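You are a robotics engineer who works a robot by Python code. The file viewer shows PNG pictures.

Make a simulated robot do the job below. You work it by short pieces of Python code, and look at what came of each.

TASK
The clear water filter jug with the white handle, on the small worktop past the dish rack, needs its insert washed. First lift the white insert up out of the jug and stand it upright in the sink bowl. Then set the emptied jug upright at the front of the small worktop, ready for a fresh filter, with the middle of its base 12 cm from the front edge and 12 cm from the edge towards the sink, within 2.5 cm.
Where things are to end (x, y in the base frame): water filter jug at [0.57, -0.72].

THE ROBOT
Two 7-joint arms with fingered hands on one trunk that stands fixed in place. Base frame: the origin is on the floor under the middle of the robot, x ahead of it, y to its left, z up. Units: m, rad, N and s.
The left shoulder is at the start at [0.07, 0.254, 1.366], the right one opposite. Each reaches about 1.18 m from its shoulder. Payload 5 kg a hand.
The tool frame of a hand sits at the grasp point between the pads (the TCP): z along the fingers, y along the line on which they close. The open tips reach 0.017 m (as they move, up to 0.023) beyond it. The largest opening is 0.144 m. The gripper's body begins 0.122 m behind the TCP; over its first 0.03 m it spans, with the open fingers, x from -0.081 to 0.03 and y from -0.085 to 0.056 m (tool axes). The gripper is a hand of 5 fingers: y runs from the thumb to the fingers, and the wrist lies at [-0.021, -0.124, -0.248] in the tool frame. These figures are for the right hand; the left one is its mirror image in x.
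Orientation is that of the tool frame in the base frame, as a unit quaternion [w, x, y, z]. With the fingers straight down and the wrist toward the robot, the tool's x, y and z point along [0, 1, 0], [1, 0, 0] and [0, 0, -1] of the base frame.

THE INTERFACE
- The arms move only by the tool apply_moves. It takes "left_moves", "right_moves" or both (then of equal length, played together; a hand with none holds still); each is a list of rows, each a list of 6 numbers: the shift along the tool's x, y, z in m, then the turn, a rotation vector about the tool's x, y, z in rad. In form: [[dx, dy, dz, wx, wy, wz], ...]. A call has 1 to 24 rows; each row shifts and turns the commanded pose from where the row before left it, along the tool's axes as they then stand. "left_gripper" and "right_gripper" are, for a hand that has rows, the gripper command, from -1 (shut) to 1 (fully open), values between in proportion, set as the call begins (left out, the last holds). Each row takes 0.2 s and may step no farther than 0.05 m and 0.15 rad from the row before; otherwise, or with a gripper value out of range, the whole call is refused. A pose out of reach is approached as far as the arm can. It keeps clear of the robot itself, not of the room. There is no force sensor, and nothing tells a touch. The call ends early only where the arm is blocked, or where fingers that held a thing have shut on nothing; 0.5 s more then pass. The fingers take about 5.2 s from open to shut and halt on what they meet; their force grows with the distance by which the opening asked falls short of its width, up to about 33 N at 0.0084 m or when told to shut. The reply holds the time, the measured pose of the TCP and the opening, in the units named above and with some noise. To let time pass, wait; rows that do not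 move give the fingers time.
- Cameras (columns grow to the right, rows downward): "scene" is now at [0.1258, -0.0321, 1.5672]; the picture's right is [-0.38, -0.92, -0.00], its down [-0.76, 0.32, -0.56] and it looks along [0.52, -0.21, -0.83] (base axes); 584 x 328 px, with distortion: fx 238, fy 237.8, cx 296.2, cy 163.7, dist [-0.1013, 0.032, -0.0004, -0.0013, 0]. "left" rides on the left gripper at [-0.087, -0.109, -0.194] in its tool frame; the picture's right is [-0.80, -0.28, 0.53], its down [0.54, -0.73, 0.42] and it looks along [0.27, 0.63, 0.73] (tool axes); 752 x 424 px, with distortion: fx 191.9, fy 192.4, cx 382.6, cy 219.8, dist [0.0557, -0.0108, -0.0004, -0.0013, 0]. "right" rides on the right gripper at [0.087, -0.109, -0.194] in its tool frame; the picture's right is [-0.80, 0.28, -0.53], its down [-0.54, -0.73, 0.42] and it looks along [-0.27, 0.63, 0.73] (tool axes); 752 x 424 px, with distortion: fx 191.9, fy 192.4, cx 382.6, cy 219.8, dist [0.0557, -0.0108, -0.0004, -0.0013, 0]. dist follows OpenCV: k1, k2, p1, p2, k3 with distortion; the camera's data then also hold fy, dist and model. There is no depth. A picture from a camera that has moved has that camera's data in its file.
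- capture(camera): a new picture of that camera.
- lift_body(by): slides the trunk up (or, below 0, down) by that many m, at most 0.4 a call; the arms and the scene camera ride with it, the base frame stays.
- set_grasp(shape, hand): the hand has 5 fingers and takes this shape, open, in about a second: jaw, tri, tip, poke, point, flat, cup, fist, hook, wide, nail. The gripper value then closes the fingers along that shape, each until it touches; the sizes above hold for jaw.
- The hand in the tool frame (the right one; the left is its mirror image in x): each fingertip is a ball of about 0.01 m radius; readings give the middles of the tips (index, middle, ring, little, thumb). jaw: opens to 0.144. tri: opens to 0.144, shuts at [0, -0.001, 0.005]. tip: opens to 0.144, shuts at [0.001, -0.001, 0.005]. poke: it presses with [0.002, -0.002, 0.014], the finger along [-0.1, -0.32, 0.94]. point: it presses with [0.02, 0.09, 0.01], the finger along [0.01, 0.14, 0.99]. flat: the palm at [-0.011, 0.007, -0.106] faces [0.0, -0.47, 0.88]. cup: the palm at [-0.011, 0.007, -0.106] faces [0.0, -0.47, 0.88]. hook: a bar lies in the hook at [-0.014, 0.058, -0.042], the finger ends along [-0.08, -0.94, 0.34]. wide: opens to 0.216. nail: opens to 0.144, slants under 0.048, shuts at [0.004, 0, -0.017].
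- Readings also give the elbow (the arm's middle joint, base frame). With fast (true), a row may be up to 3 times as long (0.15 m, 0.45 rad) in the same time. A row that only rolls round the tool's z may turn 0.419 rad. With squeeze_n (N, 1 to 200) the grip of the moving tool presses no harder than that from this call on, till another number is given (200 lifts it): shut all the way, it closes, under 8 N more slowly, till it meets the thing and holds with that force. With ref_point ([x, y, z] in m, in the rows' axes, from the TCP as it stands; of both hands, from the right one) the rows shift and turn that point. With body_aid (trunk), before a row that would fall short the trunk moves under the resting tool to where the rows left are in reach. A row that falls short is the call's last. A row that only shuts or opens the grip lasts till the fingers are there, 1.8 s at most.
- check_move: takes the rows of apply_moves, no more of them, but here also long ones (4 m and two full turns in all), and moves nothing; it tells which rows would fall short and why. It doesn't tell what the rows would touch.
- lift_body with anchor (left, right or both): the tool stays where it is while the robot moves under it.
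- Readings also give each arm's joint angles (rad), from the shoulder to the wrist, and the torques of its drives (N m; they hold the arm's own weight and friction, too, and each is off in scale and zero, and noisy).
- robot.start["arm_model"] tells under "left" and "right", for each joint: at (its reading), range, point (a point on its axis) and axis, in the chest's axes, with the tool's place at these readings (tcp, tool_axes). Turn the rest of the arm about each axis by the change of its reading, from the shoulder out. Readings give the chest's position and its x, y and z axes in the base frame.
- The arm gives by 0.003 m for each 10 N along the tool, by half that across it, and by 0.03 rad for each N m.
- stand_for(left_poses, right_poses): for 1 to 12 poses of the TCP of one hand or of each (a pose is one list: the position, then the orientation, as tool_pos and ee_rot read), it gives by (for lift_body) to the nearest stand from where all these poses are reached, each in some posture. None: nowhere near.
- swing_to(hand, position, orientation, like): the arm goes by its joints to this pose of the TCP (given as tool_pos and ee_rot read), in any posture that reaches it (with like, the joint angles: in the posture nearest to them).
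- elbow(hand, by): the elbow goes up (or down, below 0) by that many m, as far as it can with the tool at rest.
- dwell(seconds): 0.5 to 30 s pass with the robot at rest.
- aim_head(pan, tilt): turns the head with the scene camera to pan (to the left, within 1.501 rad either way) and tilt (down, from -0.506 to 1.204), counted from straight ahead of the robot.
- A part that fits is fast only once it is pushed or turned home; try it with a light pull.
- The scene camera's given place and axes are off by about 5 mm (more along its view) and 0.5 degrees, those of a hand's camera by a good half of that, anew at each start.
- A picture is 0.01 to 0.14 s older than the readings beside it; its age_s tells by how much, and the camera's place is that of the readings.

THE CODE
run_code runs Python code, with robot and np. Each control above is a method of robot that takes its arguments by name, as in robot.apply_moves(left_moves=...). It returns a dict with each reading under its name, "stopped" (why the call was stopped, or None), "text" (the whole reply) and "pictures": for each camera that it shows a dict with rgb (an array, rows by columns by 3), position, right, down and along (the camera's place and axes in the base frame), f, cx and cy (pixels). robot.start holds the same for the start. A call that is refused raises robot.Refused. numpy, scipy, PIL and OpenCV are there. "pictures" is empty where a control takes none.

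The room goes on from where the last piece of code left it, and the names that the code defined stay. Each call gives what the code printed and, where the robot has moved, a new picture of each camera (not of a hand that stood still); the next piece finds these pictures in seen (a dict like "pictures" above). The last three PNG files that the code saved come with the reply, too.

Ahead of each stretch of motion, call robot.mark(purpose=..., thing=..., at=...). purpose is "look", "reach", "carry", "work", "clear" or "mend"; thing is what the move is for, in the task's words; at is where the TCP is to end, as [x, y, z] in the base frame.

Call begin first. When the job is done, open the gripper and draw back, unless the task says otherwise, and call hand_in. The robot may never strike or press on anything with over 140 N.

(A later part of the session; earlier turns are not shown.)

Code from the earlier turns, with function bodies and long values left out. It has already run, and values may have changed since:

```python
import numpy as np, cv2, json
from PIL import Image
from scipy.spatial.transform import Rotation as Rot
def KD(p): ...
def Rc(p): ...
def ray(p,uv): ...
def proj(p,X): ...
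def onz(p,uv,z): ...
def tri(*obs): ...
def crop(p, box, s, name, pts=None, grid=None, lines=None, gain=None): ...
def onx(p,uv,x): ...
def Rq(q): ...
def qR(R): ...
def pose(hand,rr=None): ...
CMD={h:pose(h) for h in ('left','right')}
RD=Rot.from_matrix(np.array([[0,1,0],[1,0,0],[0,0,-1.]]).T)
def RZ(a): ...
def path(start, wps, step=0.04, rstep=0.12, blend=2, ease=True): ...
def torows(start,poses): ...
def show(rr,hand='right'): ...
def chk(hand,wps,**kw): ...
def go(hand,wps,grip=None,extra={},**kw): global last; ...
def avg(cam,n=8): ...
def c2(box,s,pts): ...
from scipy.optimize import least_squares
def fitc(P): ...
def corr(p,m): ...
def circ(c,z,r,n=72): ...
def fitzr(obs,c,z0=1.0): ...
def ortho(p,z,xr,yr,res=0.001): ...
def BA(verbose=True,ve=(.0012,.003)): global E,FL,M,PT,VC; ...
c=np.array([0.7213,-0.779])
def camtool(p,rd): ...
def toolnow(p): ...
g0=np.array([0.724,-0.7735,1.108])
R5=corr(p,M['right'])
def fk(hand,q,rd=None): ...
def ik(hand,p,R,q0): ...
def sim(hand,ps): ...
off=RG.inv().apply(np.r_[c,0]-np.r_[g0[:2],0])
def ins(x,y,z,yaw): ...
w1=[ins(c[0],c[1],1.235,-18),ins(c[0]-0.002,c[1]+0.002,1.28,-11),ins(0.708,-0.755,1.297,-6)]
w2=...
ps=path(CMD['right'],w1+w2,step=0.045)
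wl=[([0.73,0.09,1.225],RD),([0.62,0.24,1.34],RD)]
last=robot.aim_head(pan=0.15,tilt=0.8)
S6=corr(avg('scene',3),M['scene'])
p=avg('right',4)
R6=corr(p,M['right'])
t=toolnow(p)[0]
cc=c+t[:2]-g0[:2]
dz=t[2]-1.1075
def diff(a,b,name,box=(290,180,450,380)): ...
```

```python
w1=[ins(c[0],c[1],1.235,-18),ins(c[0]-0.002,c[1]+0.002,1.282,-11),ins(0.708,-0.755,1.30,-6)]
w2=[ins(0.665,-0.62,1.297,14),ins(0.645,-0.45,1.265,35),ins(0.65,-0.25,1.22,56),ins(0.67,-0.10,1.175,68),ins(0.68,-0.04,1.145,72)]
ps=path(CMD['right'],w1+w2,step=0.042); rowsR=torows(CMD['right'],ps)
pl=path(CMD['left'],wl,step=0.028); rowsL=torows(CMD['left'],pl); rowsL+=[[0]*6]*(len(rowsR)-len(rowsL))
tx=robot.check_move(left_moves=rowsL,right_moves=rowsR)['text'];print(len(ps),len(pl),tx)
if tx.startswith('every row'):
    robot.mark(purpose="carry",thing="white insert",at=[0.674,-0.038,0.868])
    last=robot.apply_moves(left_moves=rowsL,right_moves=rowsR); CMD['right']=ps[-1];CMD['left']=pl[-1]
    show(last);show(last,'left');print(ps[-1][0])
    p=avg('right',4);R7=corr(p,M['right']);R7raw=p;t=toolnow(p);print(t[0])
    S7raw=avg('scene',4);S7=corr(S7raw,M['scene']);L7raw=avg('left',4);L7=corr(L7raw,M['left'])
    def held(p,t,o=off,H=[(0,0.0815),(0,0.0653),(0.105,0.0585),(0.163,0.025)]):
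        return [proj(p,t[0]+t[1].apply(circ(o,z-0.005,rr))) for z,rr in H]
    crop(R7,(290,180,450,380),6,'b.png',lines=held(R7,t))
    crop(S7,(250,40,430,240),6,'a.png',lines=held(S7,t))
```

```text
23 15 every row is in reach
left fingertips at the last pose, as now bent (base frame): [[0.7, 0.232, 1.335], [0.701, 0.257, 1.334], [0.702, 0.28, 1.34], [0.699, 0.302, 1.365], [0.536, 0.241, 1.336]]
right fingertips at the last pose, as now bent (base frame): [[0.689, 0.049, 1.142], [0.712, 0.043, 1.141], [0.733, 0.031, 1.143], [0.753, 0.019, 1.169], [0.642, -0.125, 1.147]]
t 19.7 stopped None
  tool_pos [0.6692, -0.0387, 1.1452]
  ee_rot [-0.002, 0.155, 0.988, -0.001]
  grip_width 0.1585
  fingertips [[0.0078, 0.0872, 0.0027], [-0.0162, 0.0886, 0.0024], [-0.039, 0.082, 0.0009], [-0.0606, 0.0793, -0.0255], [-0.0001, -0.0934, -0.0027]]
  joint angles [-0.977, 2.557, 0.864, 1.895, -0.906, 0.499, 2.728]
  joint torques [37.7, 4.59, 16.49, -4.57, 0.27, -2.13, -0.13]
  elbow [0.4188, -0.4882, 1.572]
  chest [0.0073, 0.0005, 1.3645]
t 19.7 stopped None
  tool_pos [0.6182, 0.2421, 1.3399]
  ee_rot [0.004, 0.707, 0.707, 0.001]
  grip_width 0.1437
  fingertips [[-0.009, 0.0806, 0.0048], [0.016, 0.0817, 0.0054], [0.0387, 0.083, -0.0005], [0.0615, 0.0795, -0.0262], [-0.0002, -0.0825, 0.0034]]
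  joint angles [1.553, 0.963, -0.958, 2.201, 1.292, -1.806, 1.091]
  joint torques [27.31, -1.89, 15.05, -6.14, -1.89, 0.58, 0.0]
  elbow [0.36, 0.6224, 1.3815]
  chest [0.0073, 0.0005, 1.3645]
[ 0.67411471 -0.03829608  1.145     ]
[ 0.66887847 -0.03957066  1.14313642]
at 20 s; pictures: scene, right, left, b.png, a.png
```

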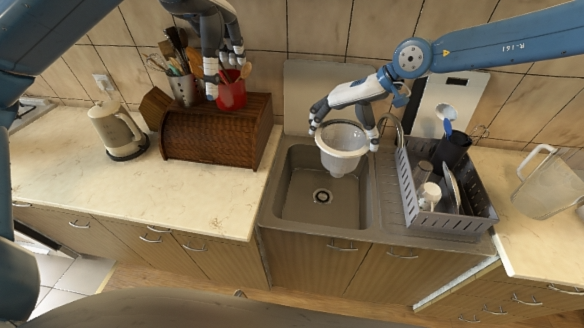

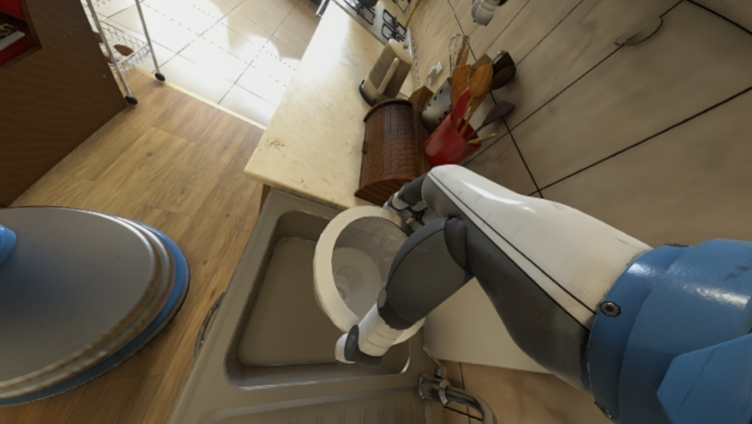

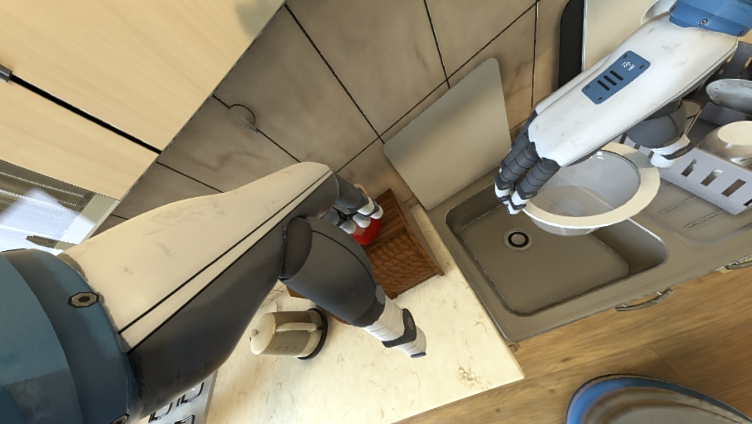

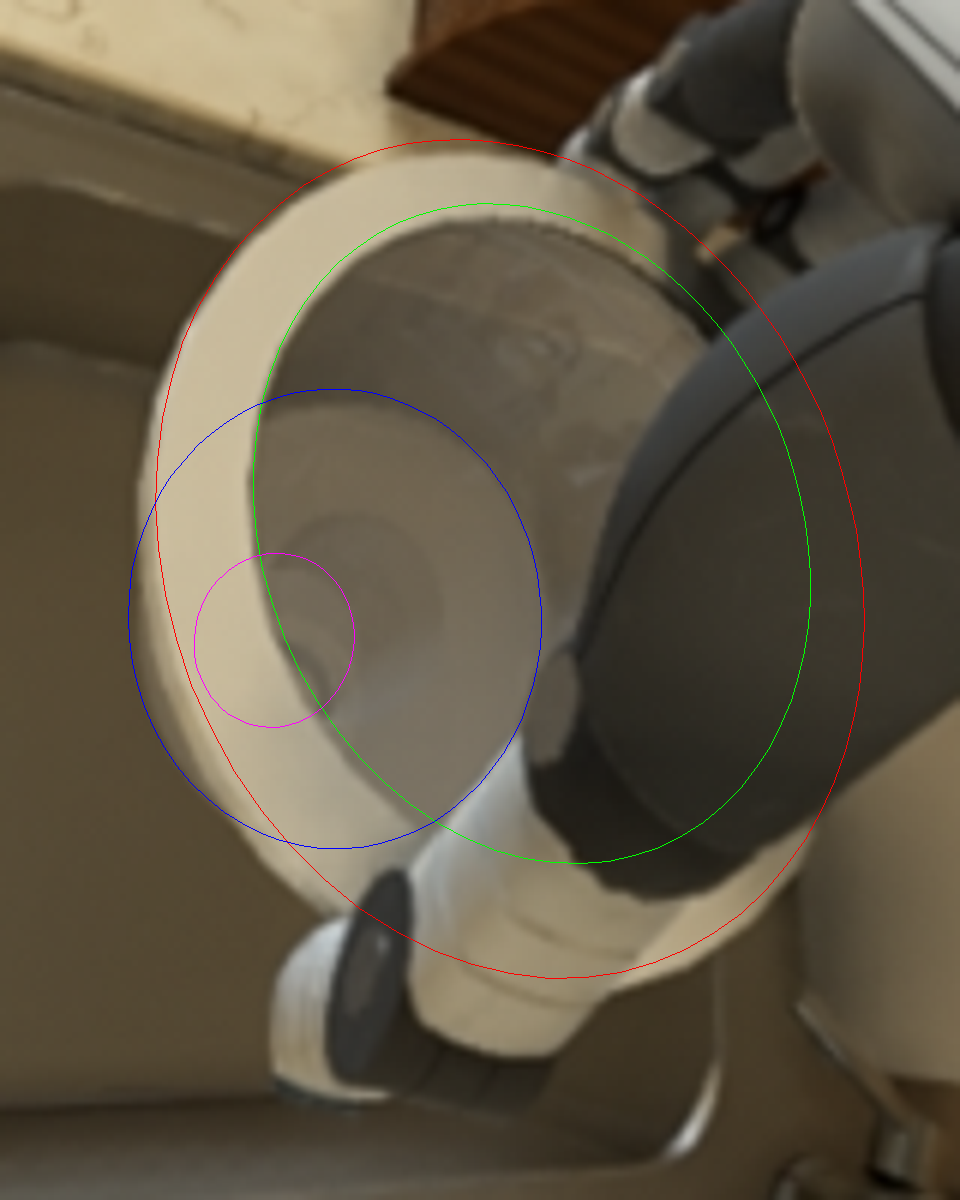

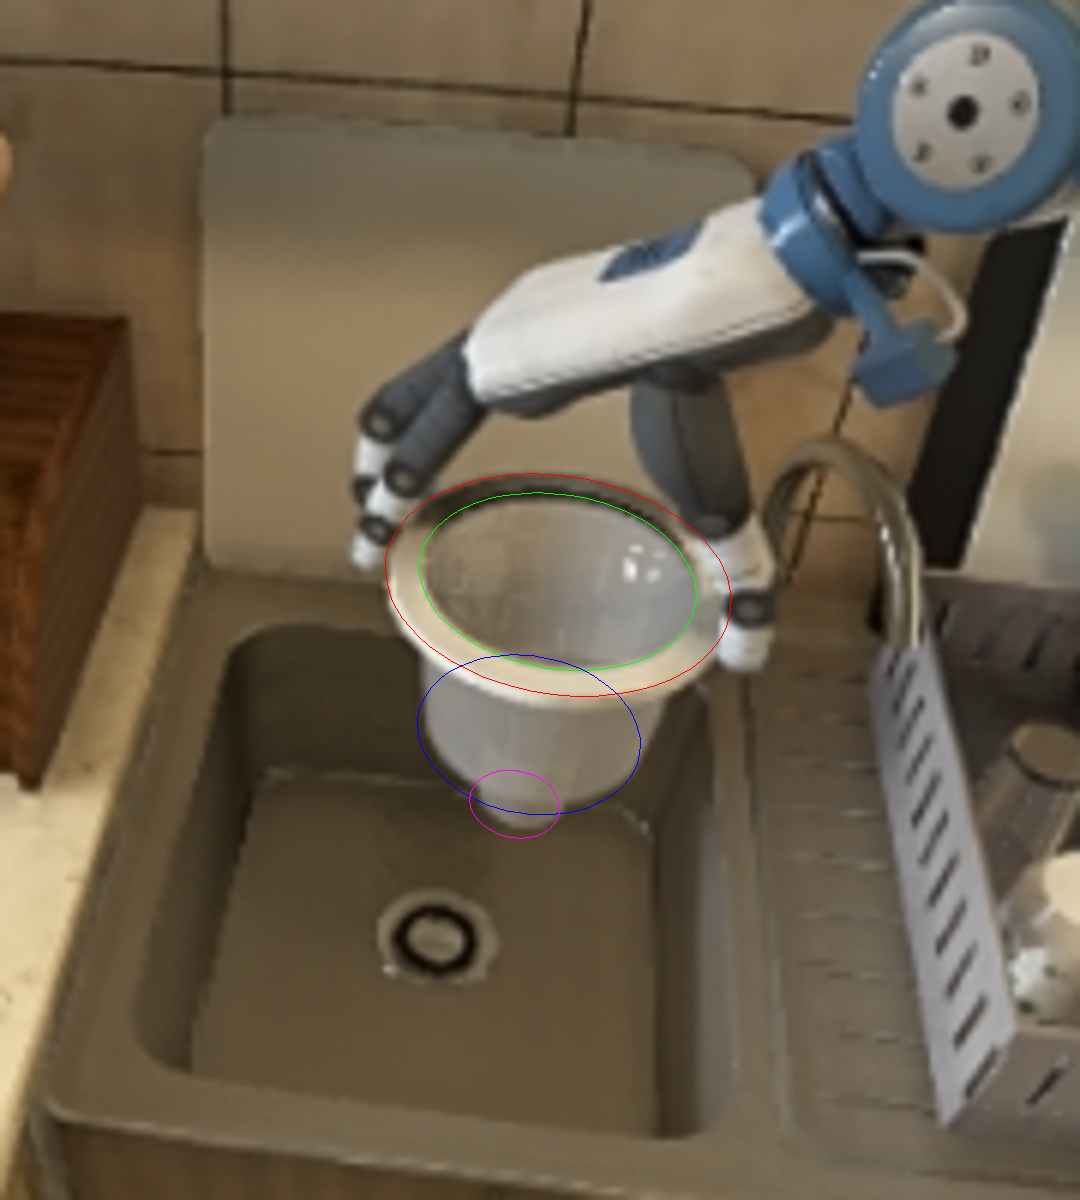

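```python
crop(L7,(485,125,675,265),6,'a.png',lines=held(L7,t),pts=proj(L7,PT['drain']),grid=10)
crop(S7,(300,110,390,215),11,'b.png',pts=proj(S7,PT['drain']),grid=10,gain=(20,1.4))
Image.fromarray(np.hstack([ortho(v,0.709,(0.48,1.02),(-0.27,0.23)) for v in (S7,R7,L7)])).save('c.png')
```

```text
at 20 s; pictures: a.png, b.png, c.png
```

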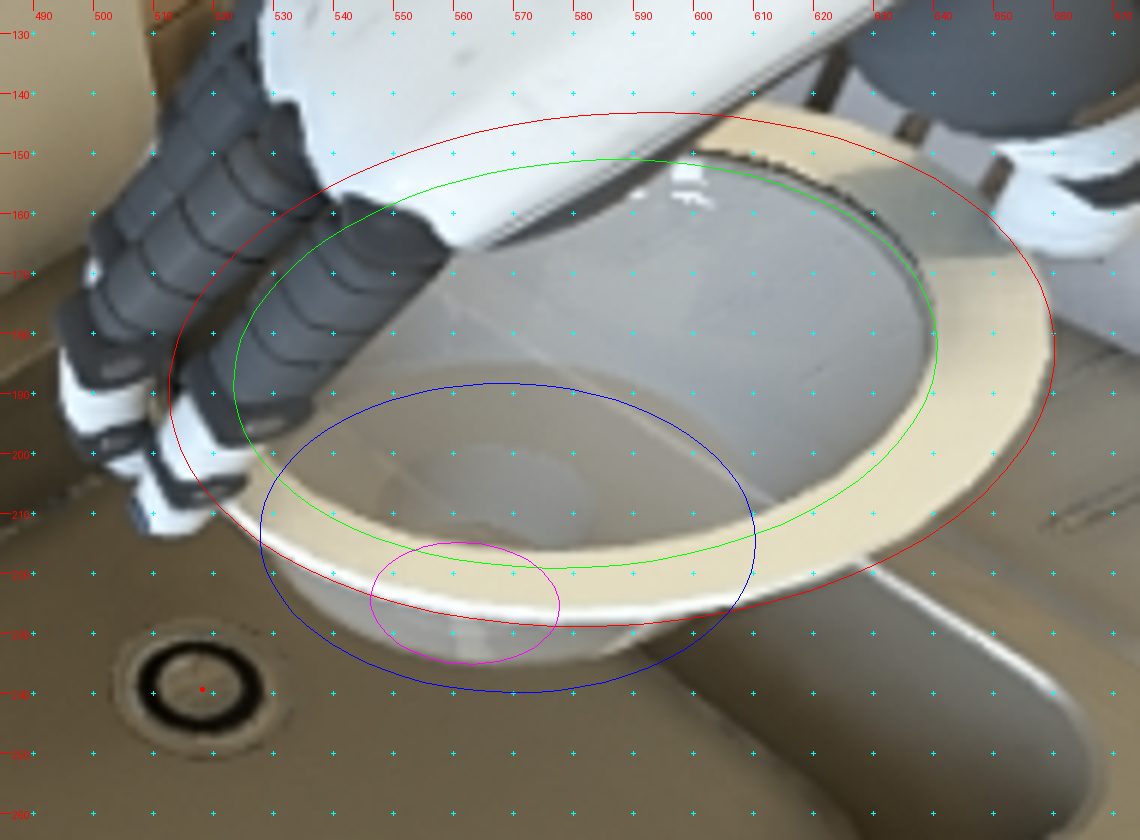

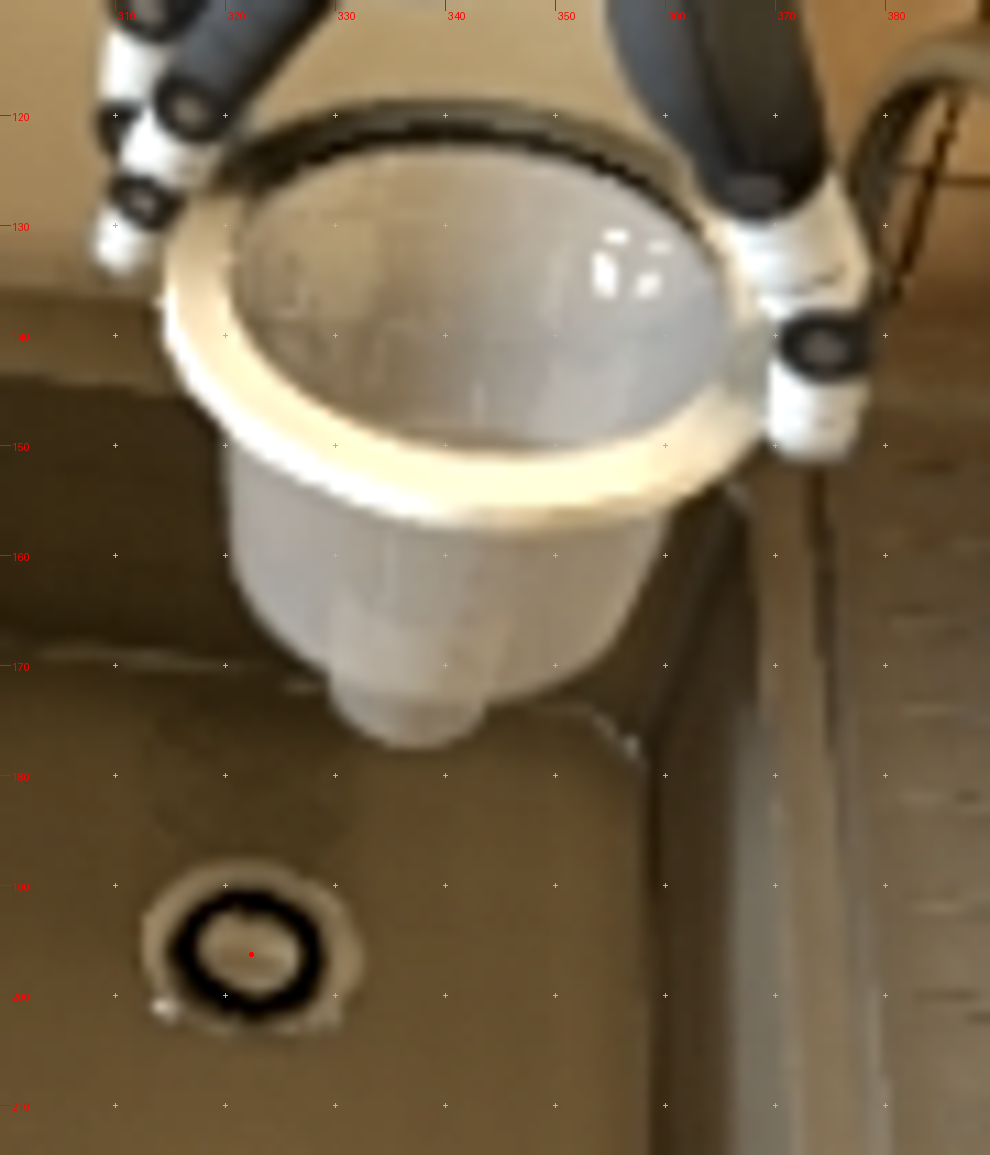

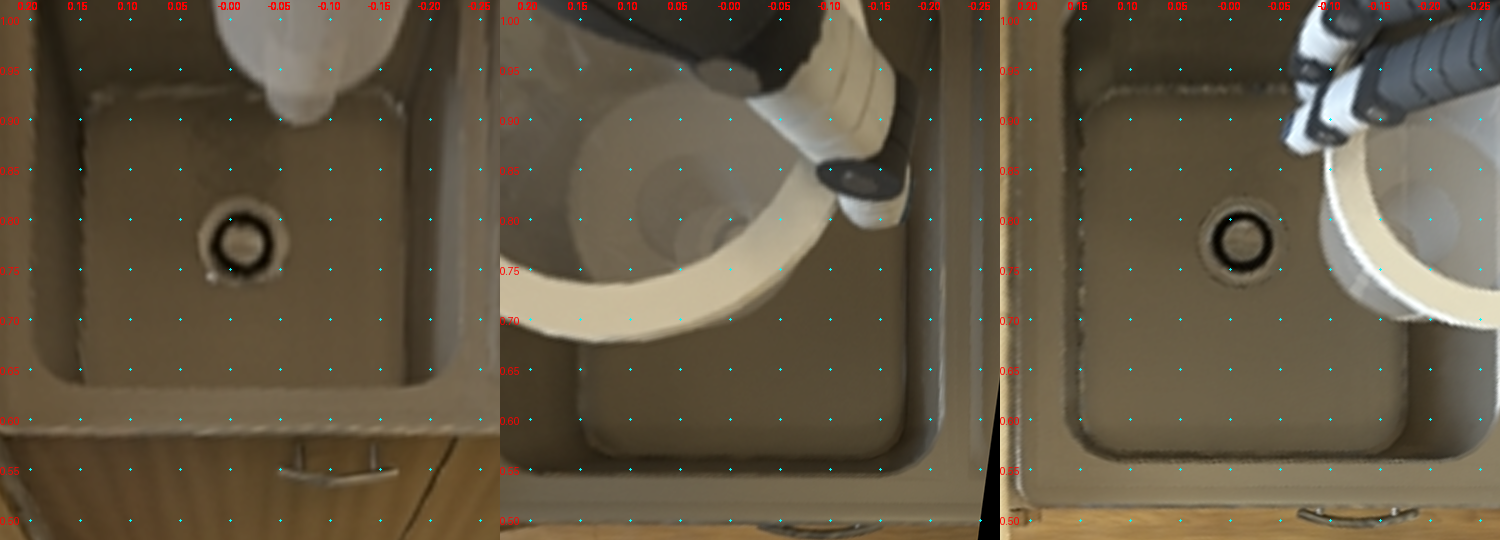

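```python
bS,bL,bR=(300,110),(485,125),(290,180)
IO=[('S','in',c2(bS,11,[(232,280),(260,360),(340,420),(450,452),(560,455),(660,425),(720,360),(728,300),(690,220),(600,155),(450,118),(330,138),(260,190)])),
('S','out',c2(bS,11,[(163,285),(190,200),(280,130),(450,97),(600,128)])),
('S','cup',c2(bS,11,[(245,600),(285,648),(320,670),(520,692),(580,665),(620,615)])),
('S','foot',c2(bS,11,[(335,705),(360,735),(410,748),(460,738),(483,712)])),
('L','in',c2(bL,6,[(710,147),(800,168),(880,215),(925,290),(930,350),(890,430),(800,495),(680,535),(540,550),(400,535),(300,485),(268,445)])),
('L','out',c2(bL,6,[(760,100),(870,122),(960,175),(1035,270),(1052,340),(1020,430),(940,515)])),
('L','cup',c2(bL,6,[(290,578),(350,625),(430,655),(520,664),(600,655)])),
('L','cupi',c2(bL,6,[(340,395),(420,368),(500,362),(600,380),(690,425),(745,490)])),
('L','footi',c2(bL,6,[(420,528),(460,522),(510,535),(530,547)])),
('R','in',c2(bR,6,[(490,215),(590,230),(670,280),(715,325),(400,232),(310,305),(262,400),(249,500),(268,620),(325,735),(400,815)])),
('R','out',c2(bR,6,[(460,150),(550,165),(360,165),(260,230)])),
('R','cupi',c2(bR,6,[(280,410),(340,402),(420,420),(490,475),(535,560)])),
('R','footi',c2(bR,6,[(280,567),(320,580),(350,615),(357,650)])),
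]
def fitins(IO,views,x0):
    def f(x):
        R=Rot.from_rotvec([x[3],x[4],0]);ax=R.apply([0,0,1]);res=[]
        D={'in':(0,x[5]),'out':(0,x[6]),'cup':(x[7],x[8]),'cupi':(x[7]-0.002,x[11]),'foot':(x[9],x[10]),'footi':(x[9]-0.002,x[12])}
        sh={'R':np.zeros(3),'S':x[13:16],'L':x[16:19]}
        for v,k,U in IO:
            h,rad=D[k];C=x[:3]-ax*h+sh[v]
            for u in U:
                o,d=ray(views[v],u);X=o+d*((C-o)@ax)/(d@ax);res.append((np.linalg.norm(X-C)-rad)/0.0008)
        res+=list(x[13:19]/0.003)+[(x[11]-x[8])/0.002,(x[12]-x[10])/0.002]
        return res
    s=least_squares(f,x0,x_scale=0.01);sd=np.sqrt(np.diag(np.linalg.inv(s.jac.T@s.jac)))
    print(s.cost,len(s.fun));print(s.x.round(4));print(sd.round(4));return s.x
xi=fitins(IO,{'S':S7,'L':L7,'R':R7},np.r_[0.675,-0.04,1.148,0,0,0.0653,0.0815,0.105,0.058,0.16,0.024,0.058,0.024,np.zeros(6)])
print('drain',tri((S7,(322.1,196.2)),(L7,(517.7,239)),(VC['L'],(482.5,328)),(VC['Rr'],(160.3,134))))
```

```text
73.54547739064068 95
[ 6.7320e-01 -4.3700e-02  1.1501e+00 -8.3000e-03 -1.4700e-02  6.4900e-02
  7.9900e-02  1.0350e-01  5.5400e-02  1.6120e-01  2.3600e-02  5.6200e-02
  2.2700e-02  1.0000e-03  1.3000e-03  2.0000e-04  3.5000e-03  2.4000e-03
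  5.1000e-03]
[0.0008 0.0007 0.0014 0.002  0.0036 0.0004 0.0005 0.0011 0.0005 0.0015
 0.0007 0.0006 0.0006 0.0021 0.0009 0.0015 0.0005 0.0017 0.0015]
drain (array([ 0.7774, -0.0126,  0.7066]), [0.0006, 0.0015, 0.0013, 0.0004])
at 20 s; pictures: none, as the robot has not moved
```

```python
robot.mark(purpose="carry",thing="white insert",at=[0.672,-0.039,0.865])
last=robot.lift_body(by=-0.258)
show(last);show(last,'left')
def look():
    global t
    p=avg('right',4);t=toolnow(p);print('tool now',t[0].round(4))
    return corr(avg('scene',4),M['scene']),corr(p,M['right']),corr(avg('left',4),M['left'])
S8,R8,L8=look()
diff(R8,R7,'c.png')
crop(L8,(490,150,670,280),6,'a.png',lines=held(L8,t),pts=proj(L8,PT['drain']),grid=10)
crop(S8,(280,90,400,215),9,'b.png',pts=proj(S8,PT['drain']),grid=10,gain=(20,1.4))
```

```text
t 23.5 stopped None
  tool_pos [0.6706, -0.0394, 0.8854]
  ee_rot [-0.002, 0.155, 0.988, -0.001]
  grip_width 0.1592
  fingertips [[0.0078, 0.0872, 0.0027], [-0.015, 0.0876, 0.0025], [-0.039, 0.082, 0.0009], [-0.0606, 0.0793, -0.0255], [-0.0001, -0.0934, -0.0027]]
  joint angles [-0.984, 2.555, 0.869, 1.892, -0.911, 0.501, 2.728]
  joint torques [37.71, 4.44, 16.71, -4.59, 0.23, -2.05, -0.11]
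  elbow [0.4215, -0.4919, 1.3138]
  chest [0.0059, 0.0013, 1.1077]
t 23.5 stopped None
  tool_pos [0.6181, 0.2428, 1.0837]
  ee_rot [0.004, 0.707, 0.707, 0.001]
  grip_width 0.1437
  fingertips [[-0.009, 0.0806, 0.0048], [0.016, 0.0817, 0.0054], [0.0387, 0.083, -0.0005], [0.0615, 0.0795, -0.0262], [-0.0002, -0.0825, 0.0034]]
  joint angles [1.555, 0.963, -0.962, 2.199, 1.29, -1.803, 1.089]
  joint torques [26.54, -2.56, 15.56, -6.16, -1.86, 0.73, 0.03]
  elbow [0.3596, 0.6207, 1.1192]
  chest [0.0059, 0.0013, 1.1077]
tool now [ 0.6705 -0.0404  0.8848]
at 24 s; pictures: scene, right, left, c.png, a.png, b.png
```

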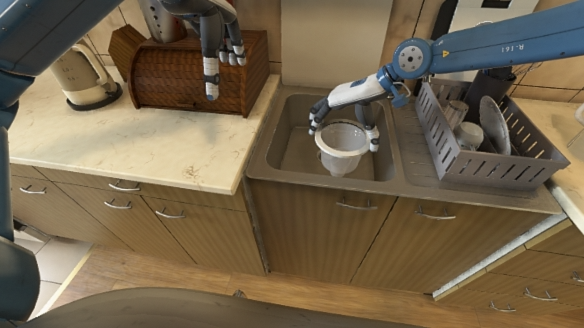

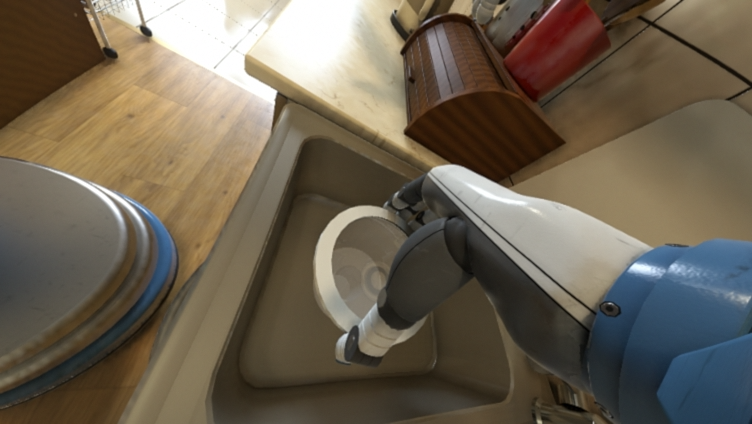

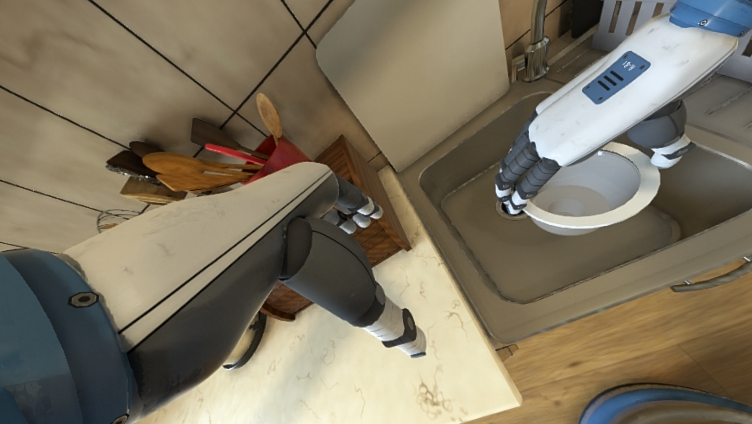

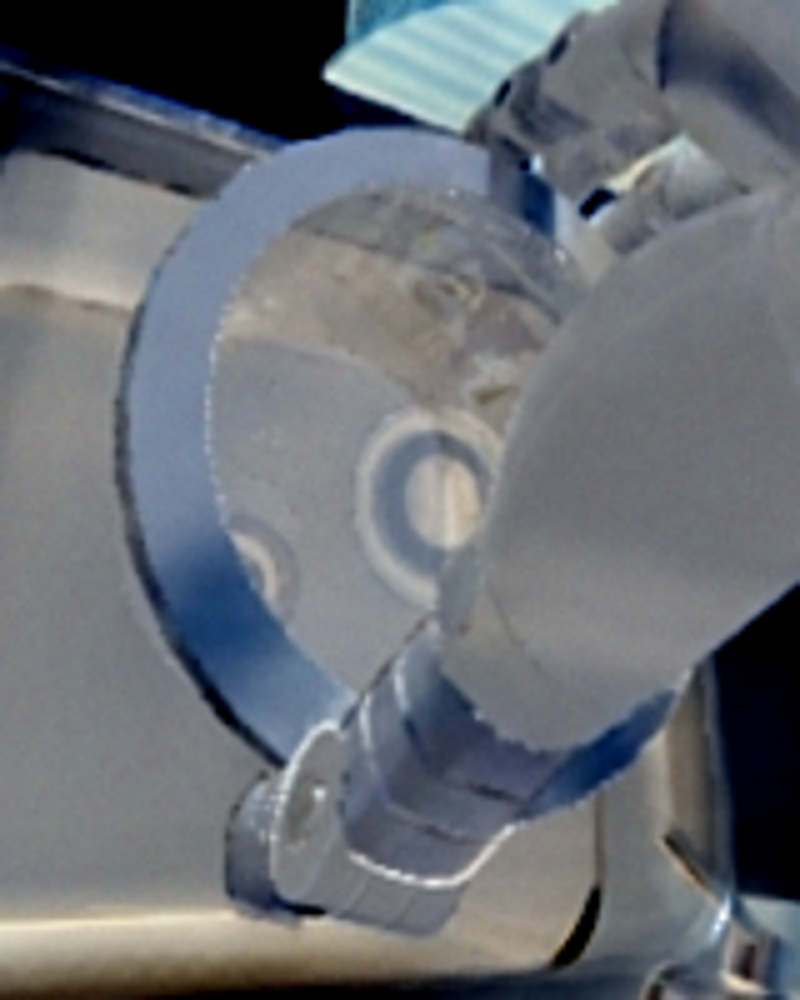

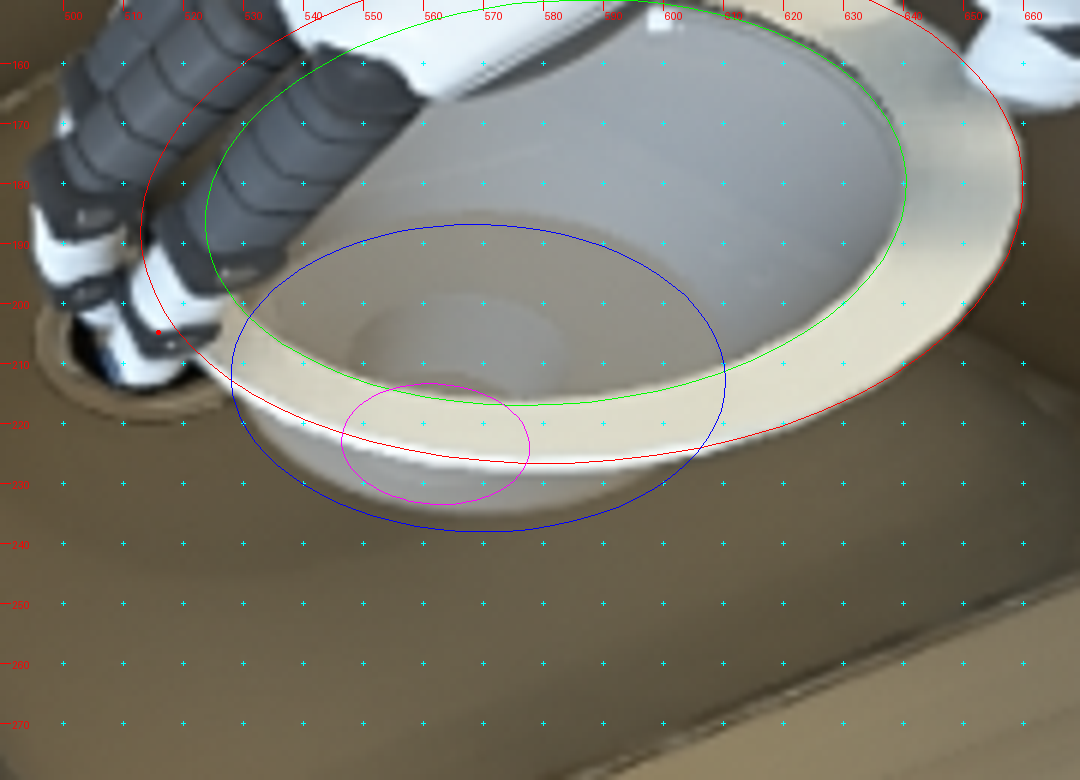

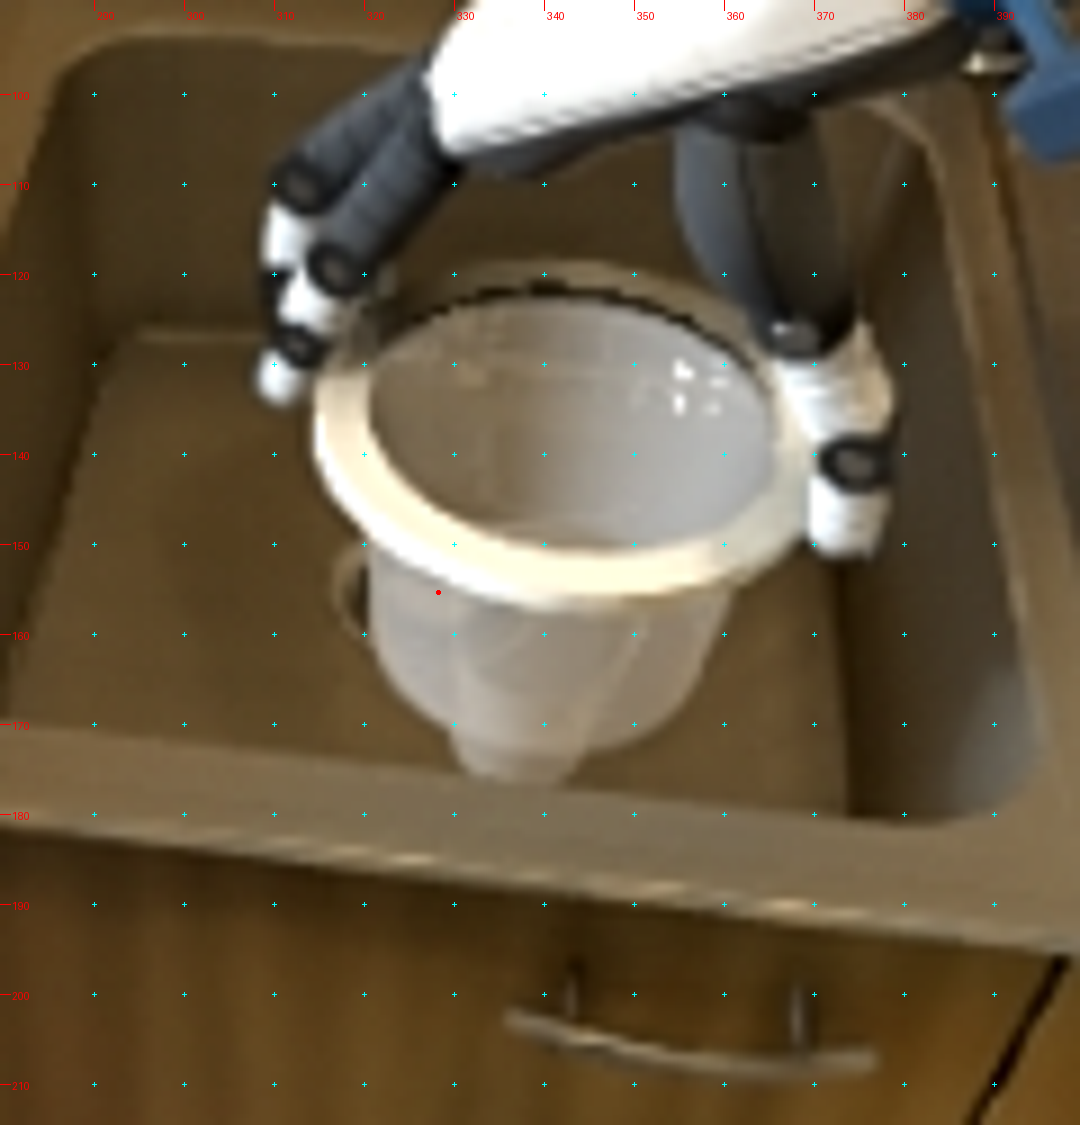

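```python
from scipy.ndimage import map_coordinates, gaussian_filter1d
def edgepos(p):
    g=p['f32'].mean(2);out=[]
    for u in IO[9][2][:1]+IO[9][2][4:]:
        u=np.array(u);n=u-np.array([378,270.]);n/=np.linalg.norm(n);s=np.arange(-6,5,0.05)
        v=map_coordinates(g,[u[1]+n[1]*s,u[0]+n[0]*s],order=3);d=gaussian_filter1d(v,12,order=1);out.append(s[np.argmax(d)])
    return np.round(out,2)
print(edgepos(R7),edgepos(R8)); print('drain in R8',proj(R8,PT['drain']))
B8=last
last=robot.apply_moves(right_moves=[[0,0,d,0,0,0] for d in (0.005,0.005,0.004,0.003,0.002,0.002,0.002)]); show(last)
S9,R9,L9=look();print(edgepos(R9))
diff(R9,R8,'c.png')
crop(R9,(310,200,430,340),8,'a.png',pts=proj(R9,PT['drain']),gain=(60,2))
```

```text
[-0.25 -0.45 -0.   -0.15  0.15 -0.05 -0.    0.1 ] [-0.25 -0.5  -0.   -0.25 -0.15 -0.2  -0.15 -0.1 ]
drain in R8 [[377.97826936 279.956736  ]]
t 26.2 stopped None
  tool_pos [0.6698, -0.0392, 0.8636]
  ee_rot [-0.002, 0.155, 0.988, -0.001]
  grip_width 0.1574
  fingertips [[0.0078, 0.0872, 0.0027], [-0.0162, 0.0883, 0.0026], [-0.039, 0.082, 0.0009], [-0.0606, 0.0793, -0.0255], [-0.0011, -0.0947, -0.0032]]
  joint angles [-1.016, 2.559, 0.862, 1.894, -0.949, 0.475, 2.744]
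  joint torques [38.56, 3.66, 16.8, -3.63, 0.23, -2.07, -0.07]
  elbow [0.4248, -0.4926, 1.2998]
  chest [0.0061, 0.0012, 1.1076]
tool now [ 0.6707 -0.0396  0.8642]
[-0.6  -1.   -0.35 -0.5  -0.4  -0.2   0.15  0.3 ]
at 26 s; pictures: scene, right, c.png, a.png
```

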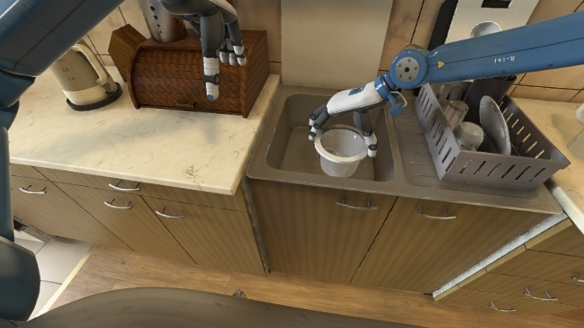

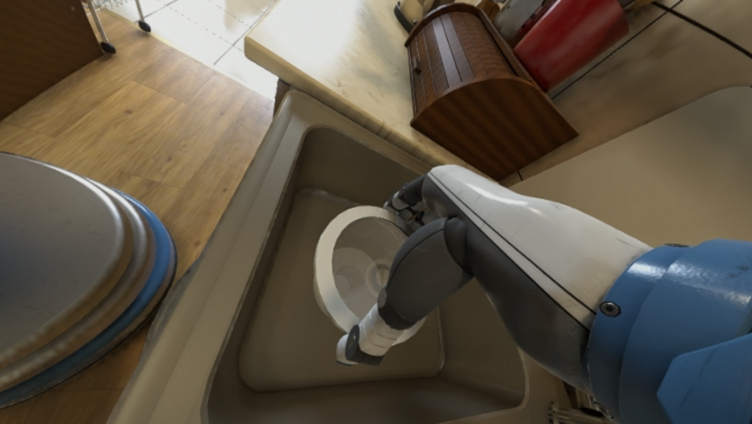

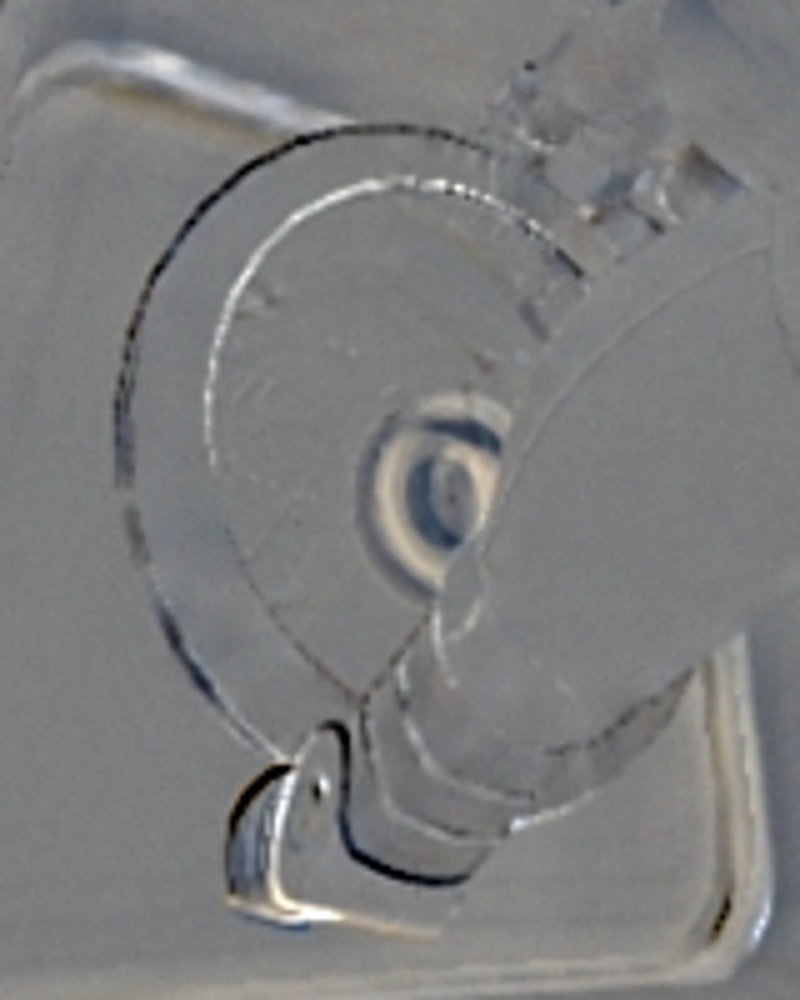

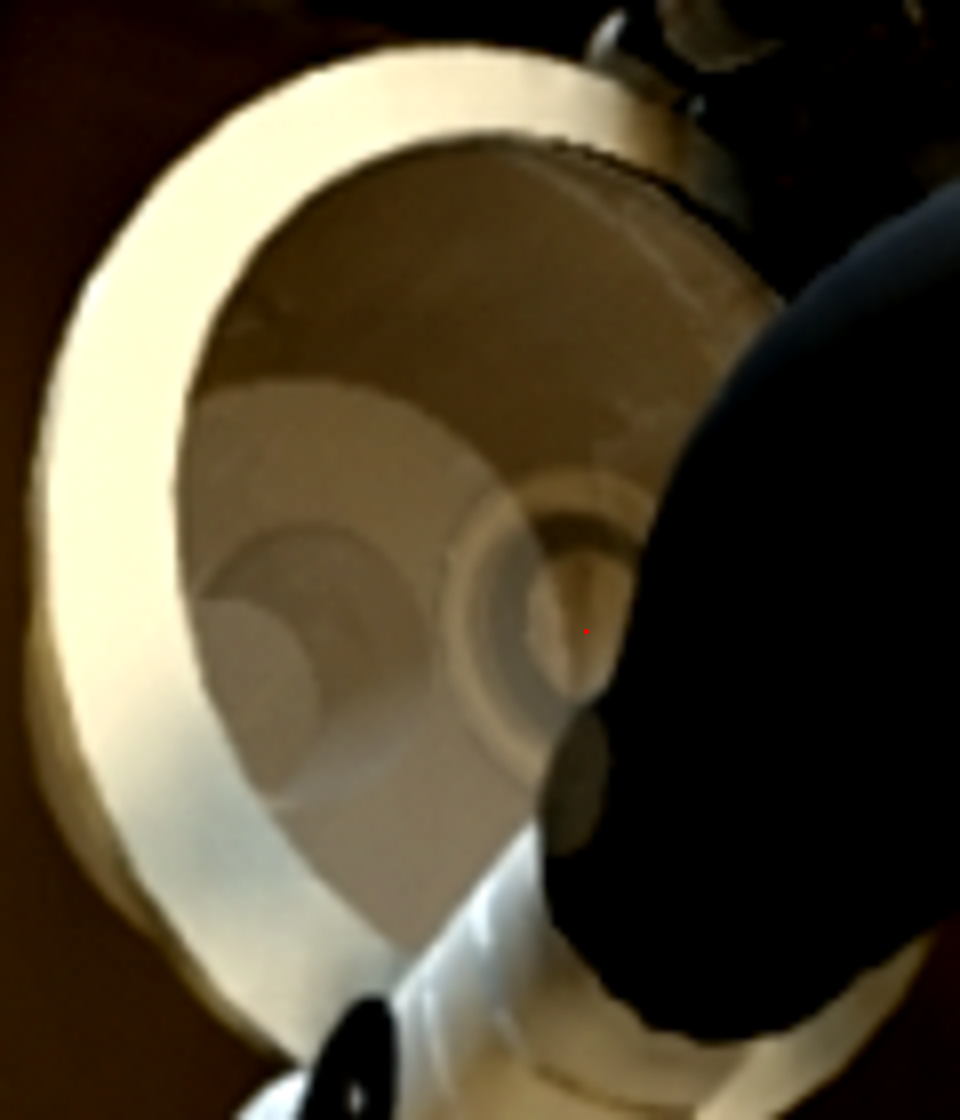

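```python
last=robot.apply_moves(right_moves=[[0,0,d,0,0,0] for d in (0.002,0.002)]); show(last)
S10,R10,L10=look();print(edgepos(R10))
diff(R10,R9,'c.png')
```

```text
t 26.9 stopped None
  tool_pos [0.6688, -0.0397, 0.8621]
  ee_rot [-0.002, 0.155, 0.988, -0.001]
  grip_width 0.158
  fingertips [[0.009, 0.0872, 0.0018], [-0.0162, 0.0883, 0.0026], [-0.039, 0.082, 0.0009], [-0.0606, 0.0793, -0.0255], [-0.0015, -0.0925, -0.0027]]
  joint angles [-1.018, 2.56, 0.857, 1.895, -0.951, 0.468, 2.744]
  joint torques [38.05, 4.56, 15.94, -3.33, 0.1, -2.0, -0.06]
  elbow [0.428, -0.4885, 1.301]
  chest [0.0059, 0.0013, 1.1077]
tool now [ 0.6687 -0.0397  0.8607]
[-0.65 -0.85 -0.35 -0.55 -0.4  -0.2   0.1   0.05]
at 27 s; pictures: scene, right, c.png
```

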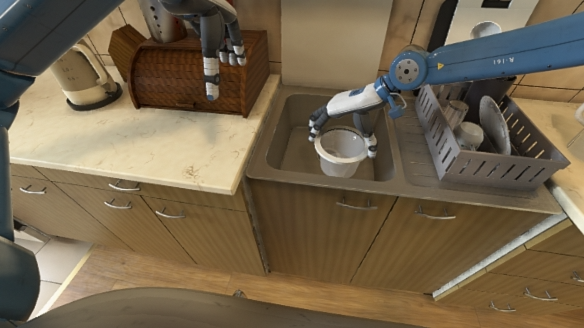

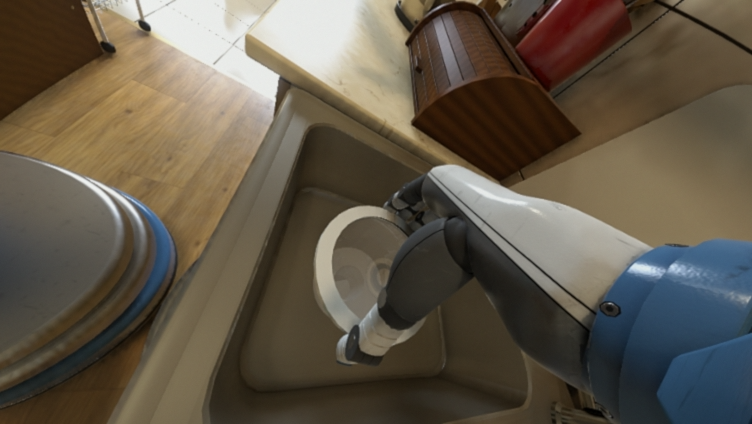

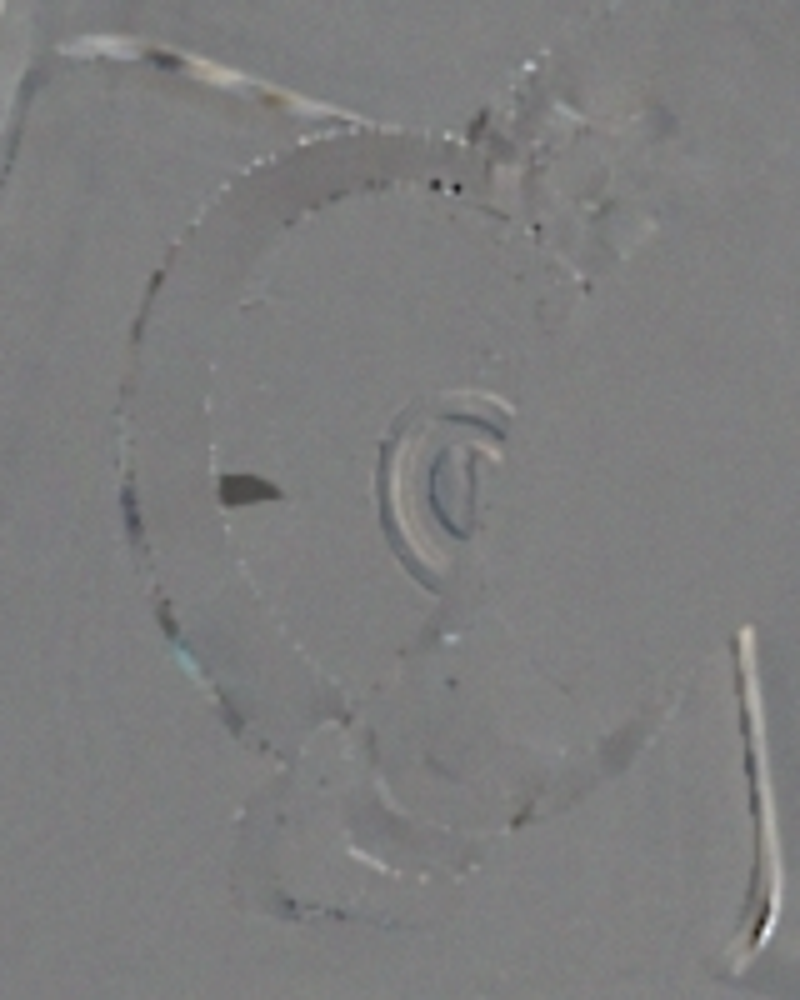

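```python
last=robot.apply_moves(right_moves=[[0,0,0.002,0,0,0]]); show(last)
S11,R11,L11=look();print(edgepos(R11))
diff(R11,R9,'c.png')
crop(R11,(310,200,430,340),8,'a.png',pts=proj(R11,PT['drain']),gain=(60,2))
```

```text
t 27.5 stopped None
  tool_pos [0.6694, -0.0409, 0.8602]
  ee_rot [-0.002, 0.155, 0.988, 0.0]
  grip_width 0.1589
  fingertips [[0.009, 0.0872, 0.0018], [-0.0152, 0.0882, 0.0032], [-0.039, 0.082, 0.0009], [-0.0606, 0.0793, -0.0255], [-0.0015, -0.0925, -0.0027]]
  joint angles [-1.019, 2.56, 0.855, 1.895, -0.951, 0.464, 2.74]
  joint torques [35.18, 4.11, 14.46, -2.85, 0.01, -1.62, -0.14]
  elbow [0.4285, -0.4886, 1.3025]
  chest [0.0056, 0.0012, 1.1077]
tool now [ 0.6691 -0.041   0.8588]
[-0.15 -0.5  -0.15 -0.55 -0.6  -0.55 -0.3  -0.25]
at 28 s; pictures: scene, c.png, a.png
```

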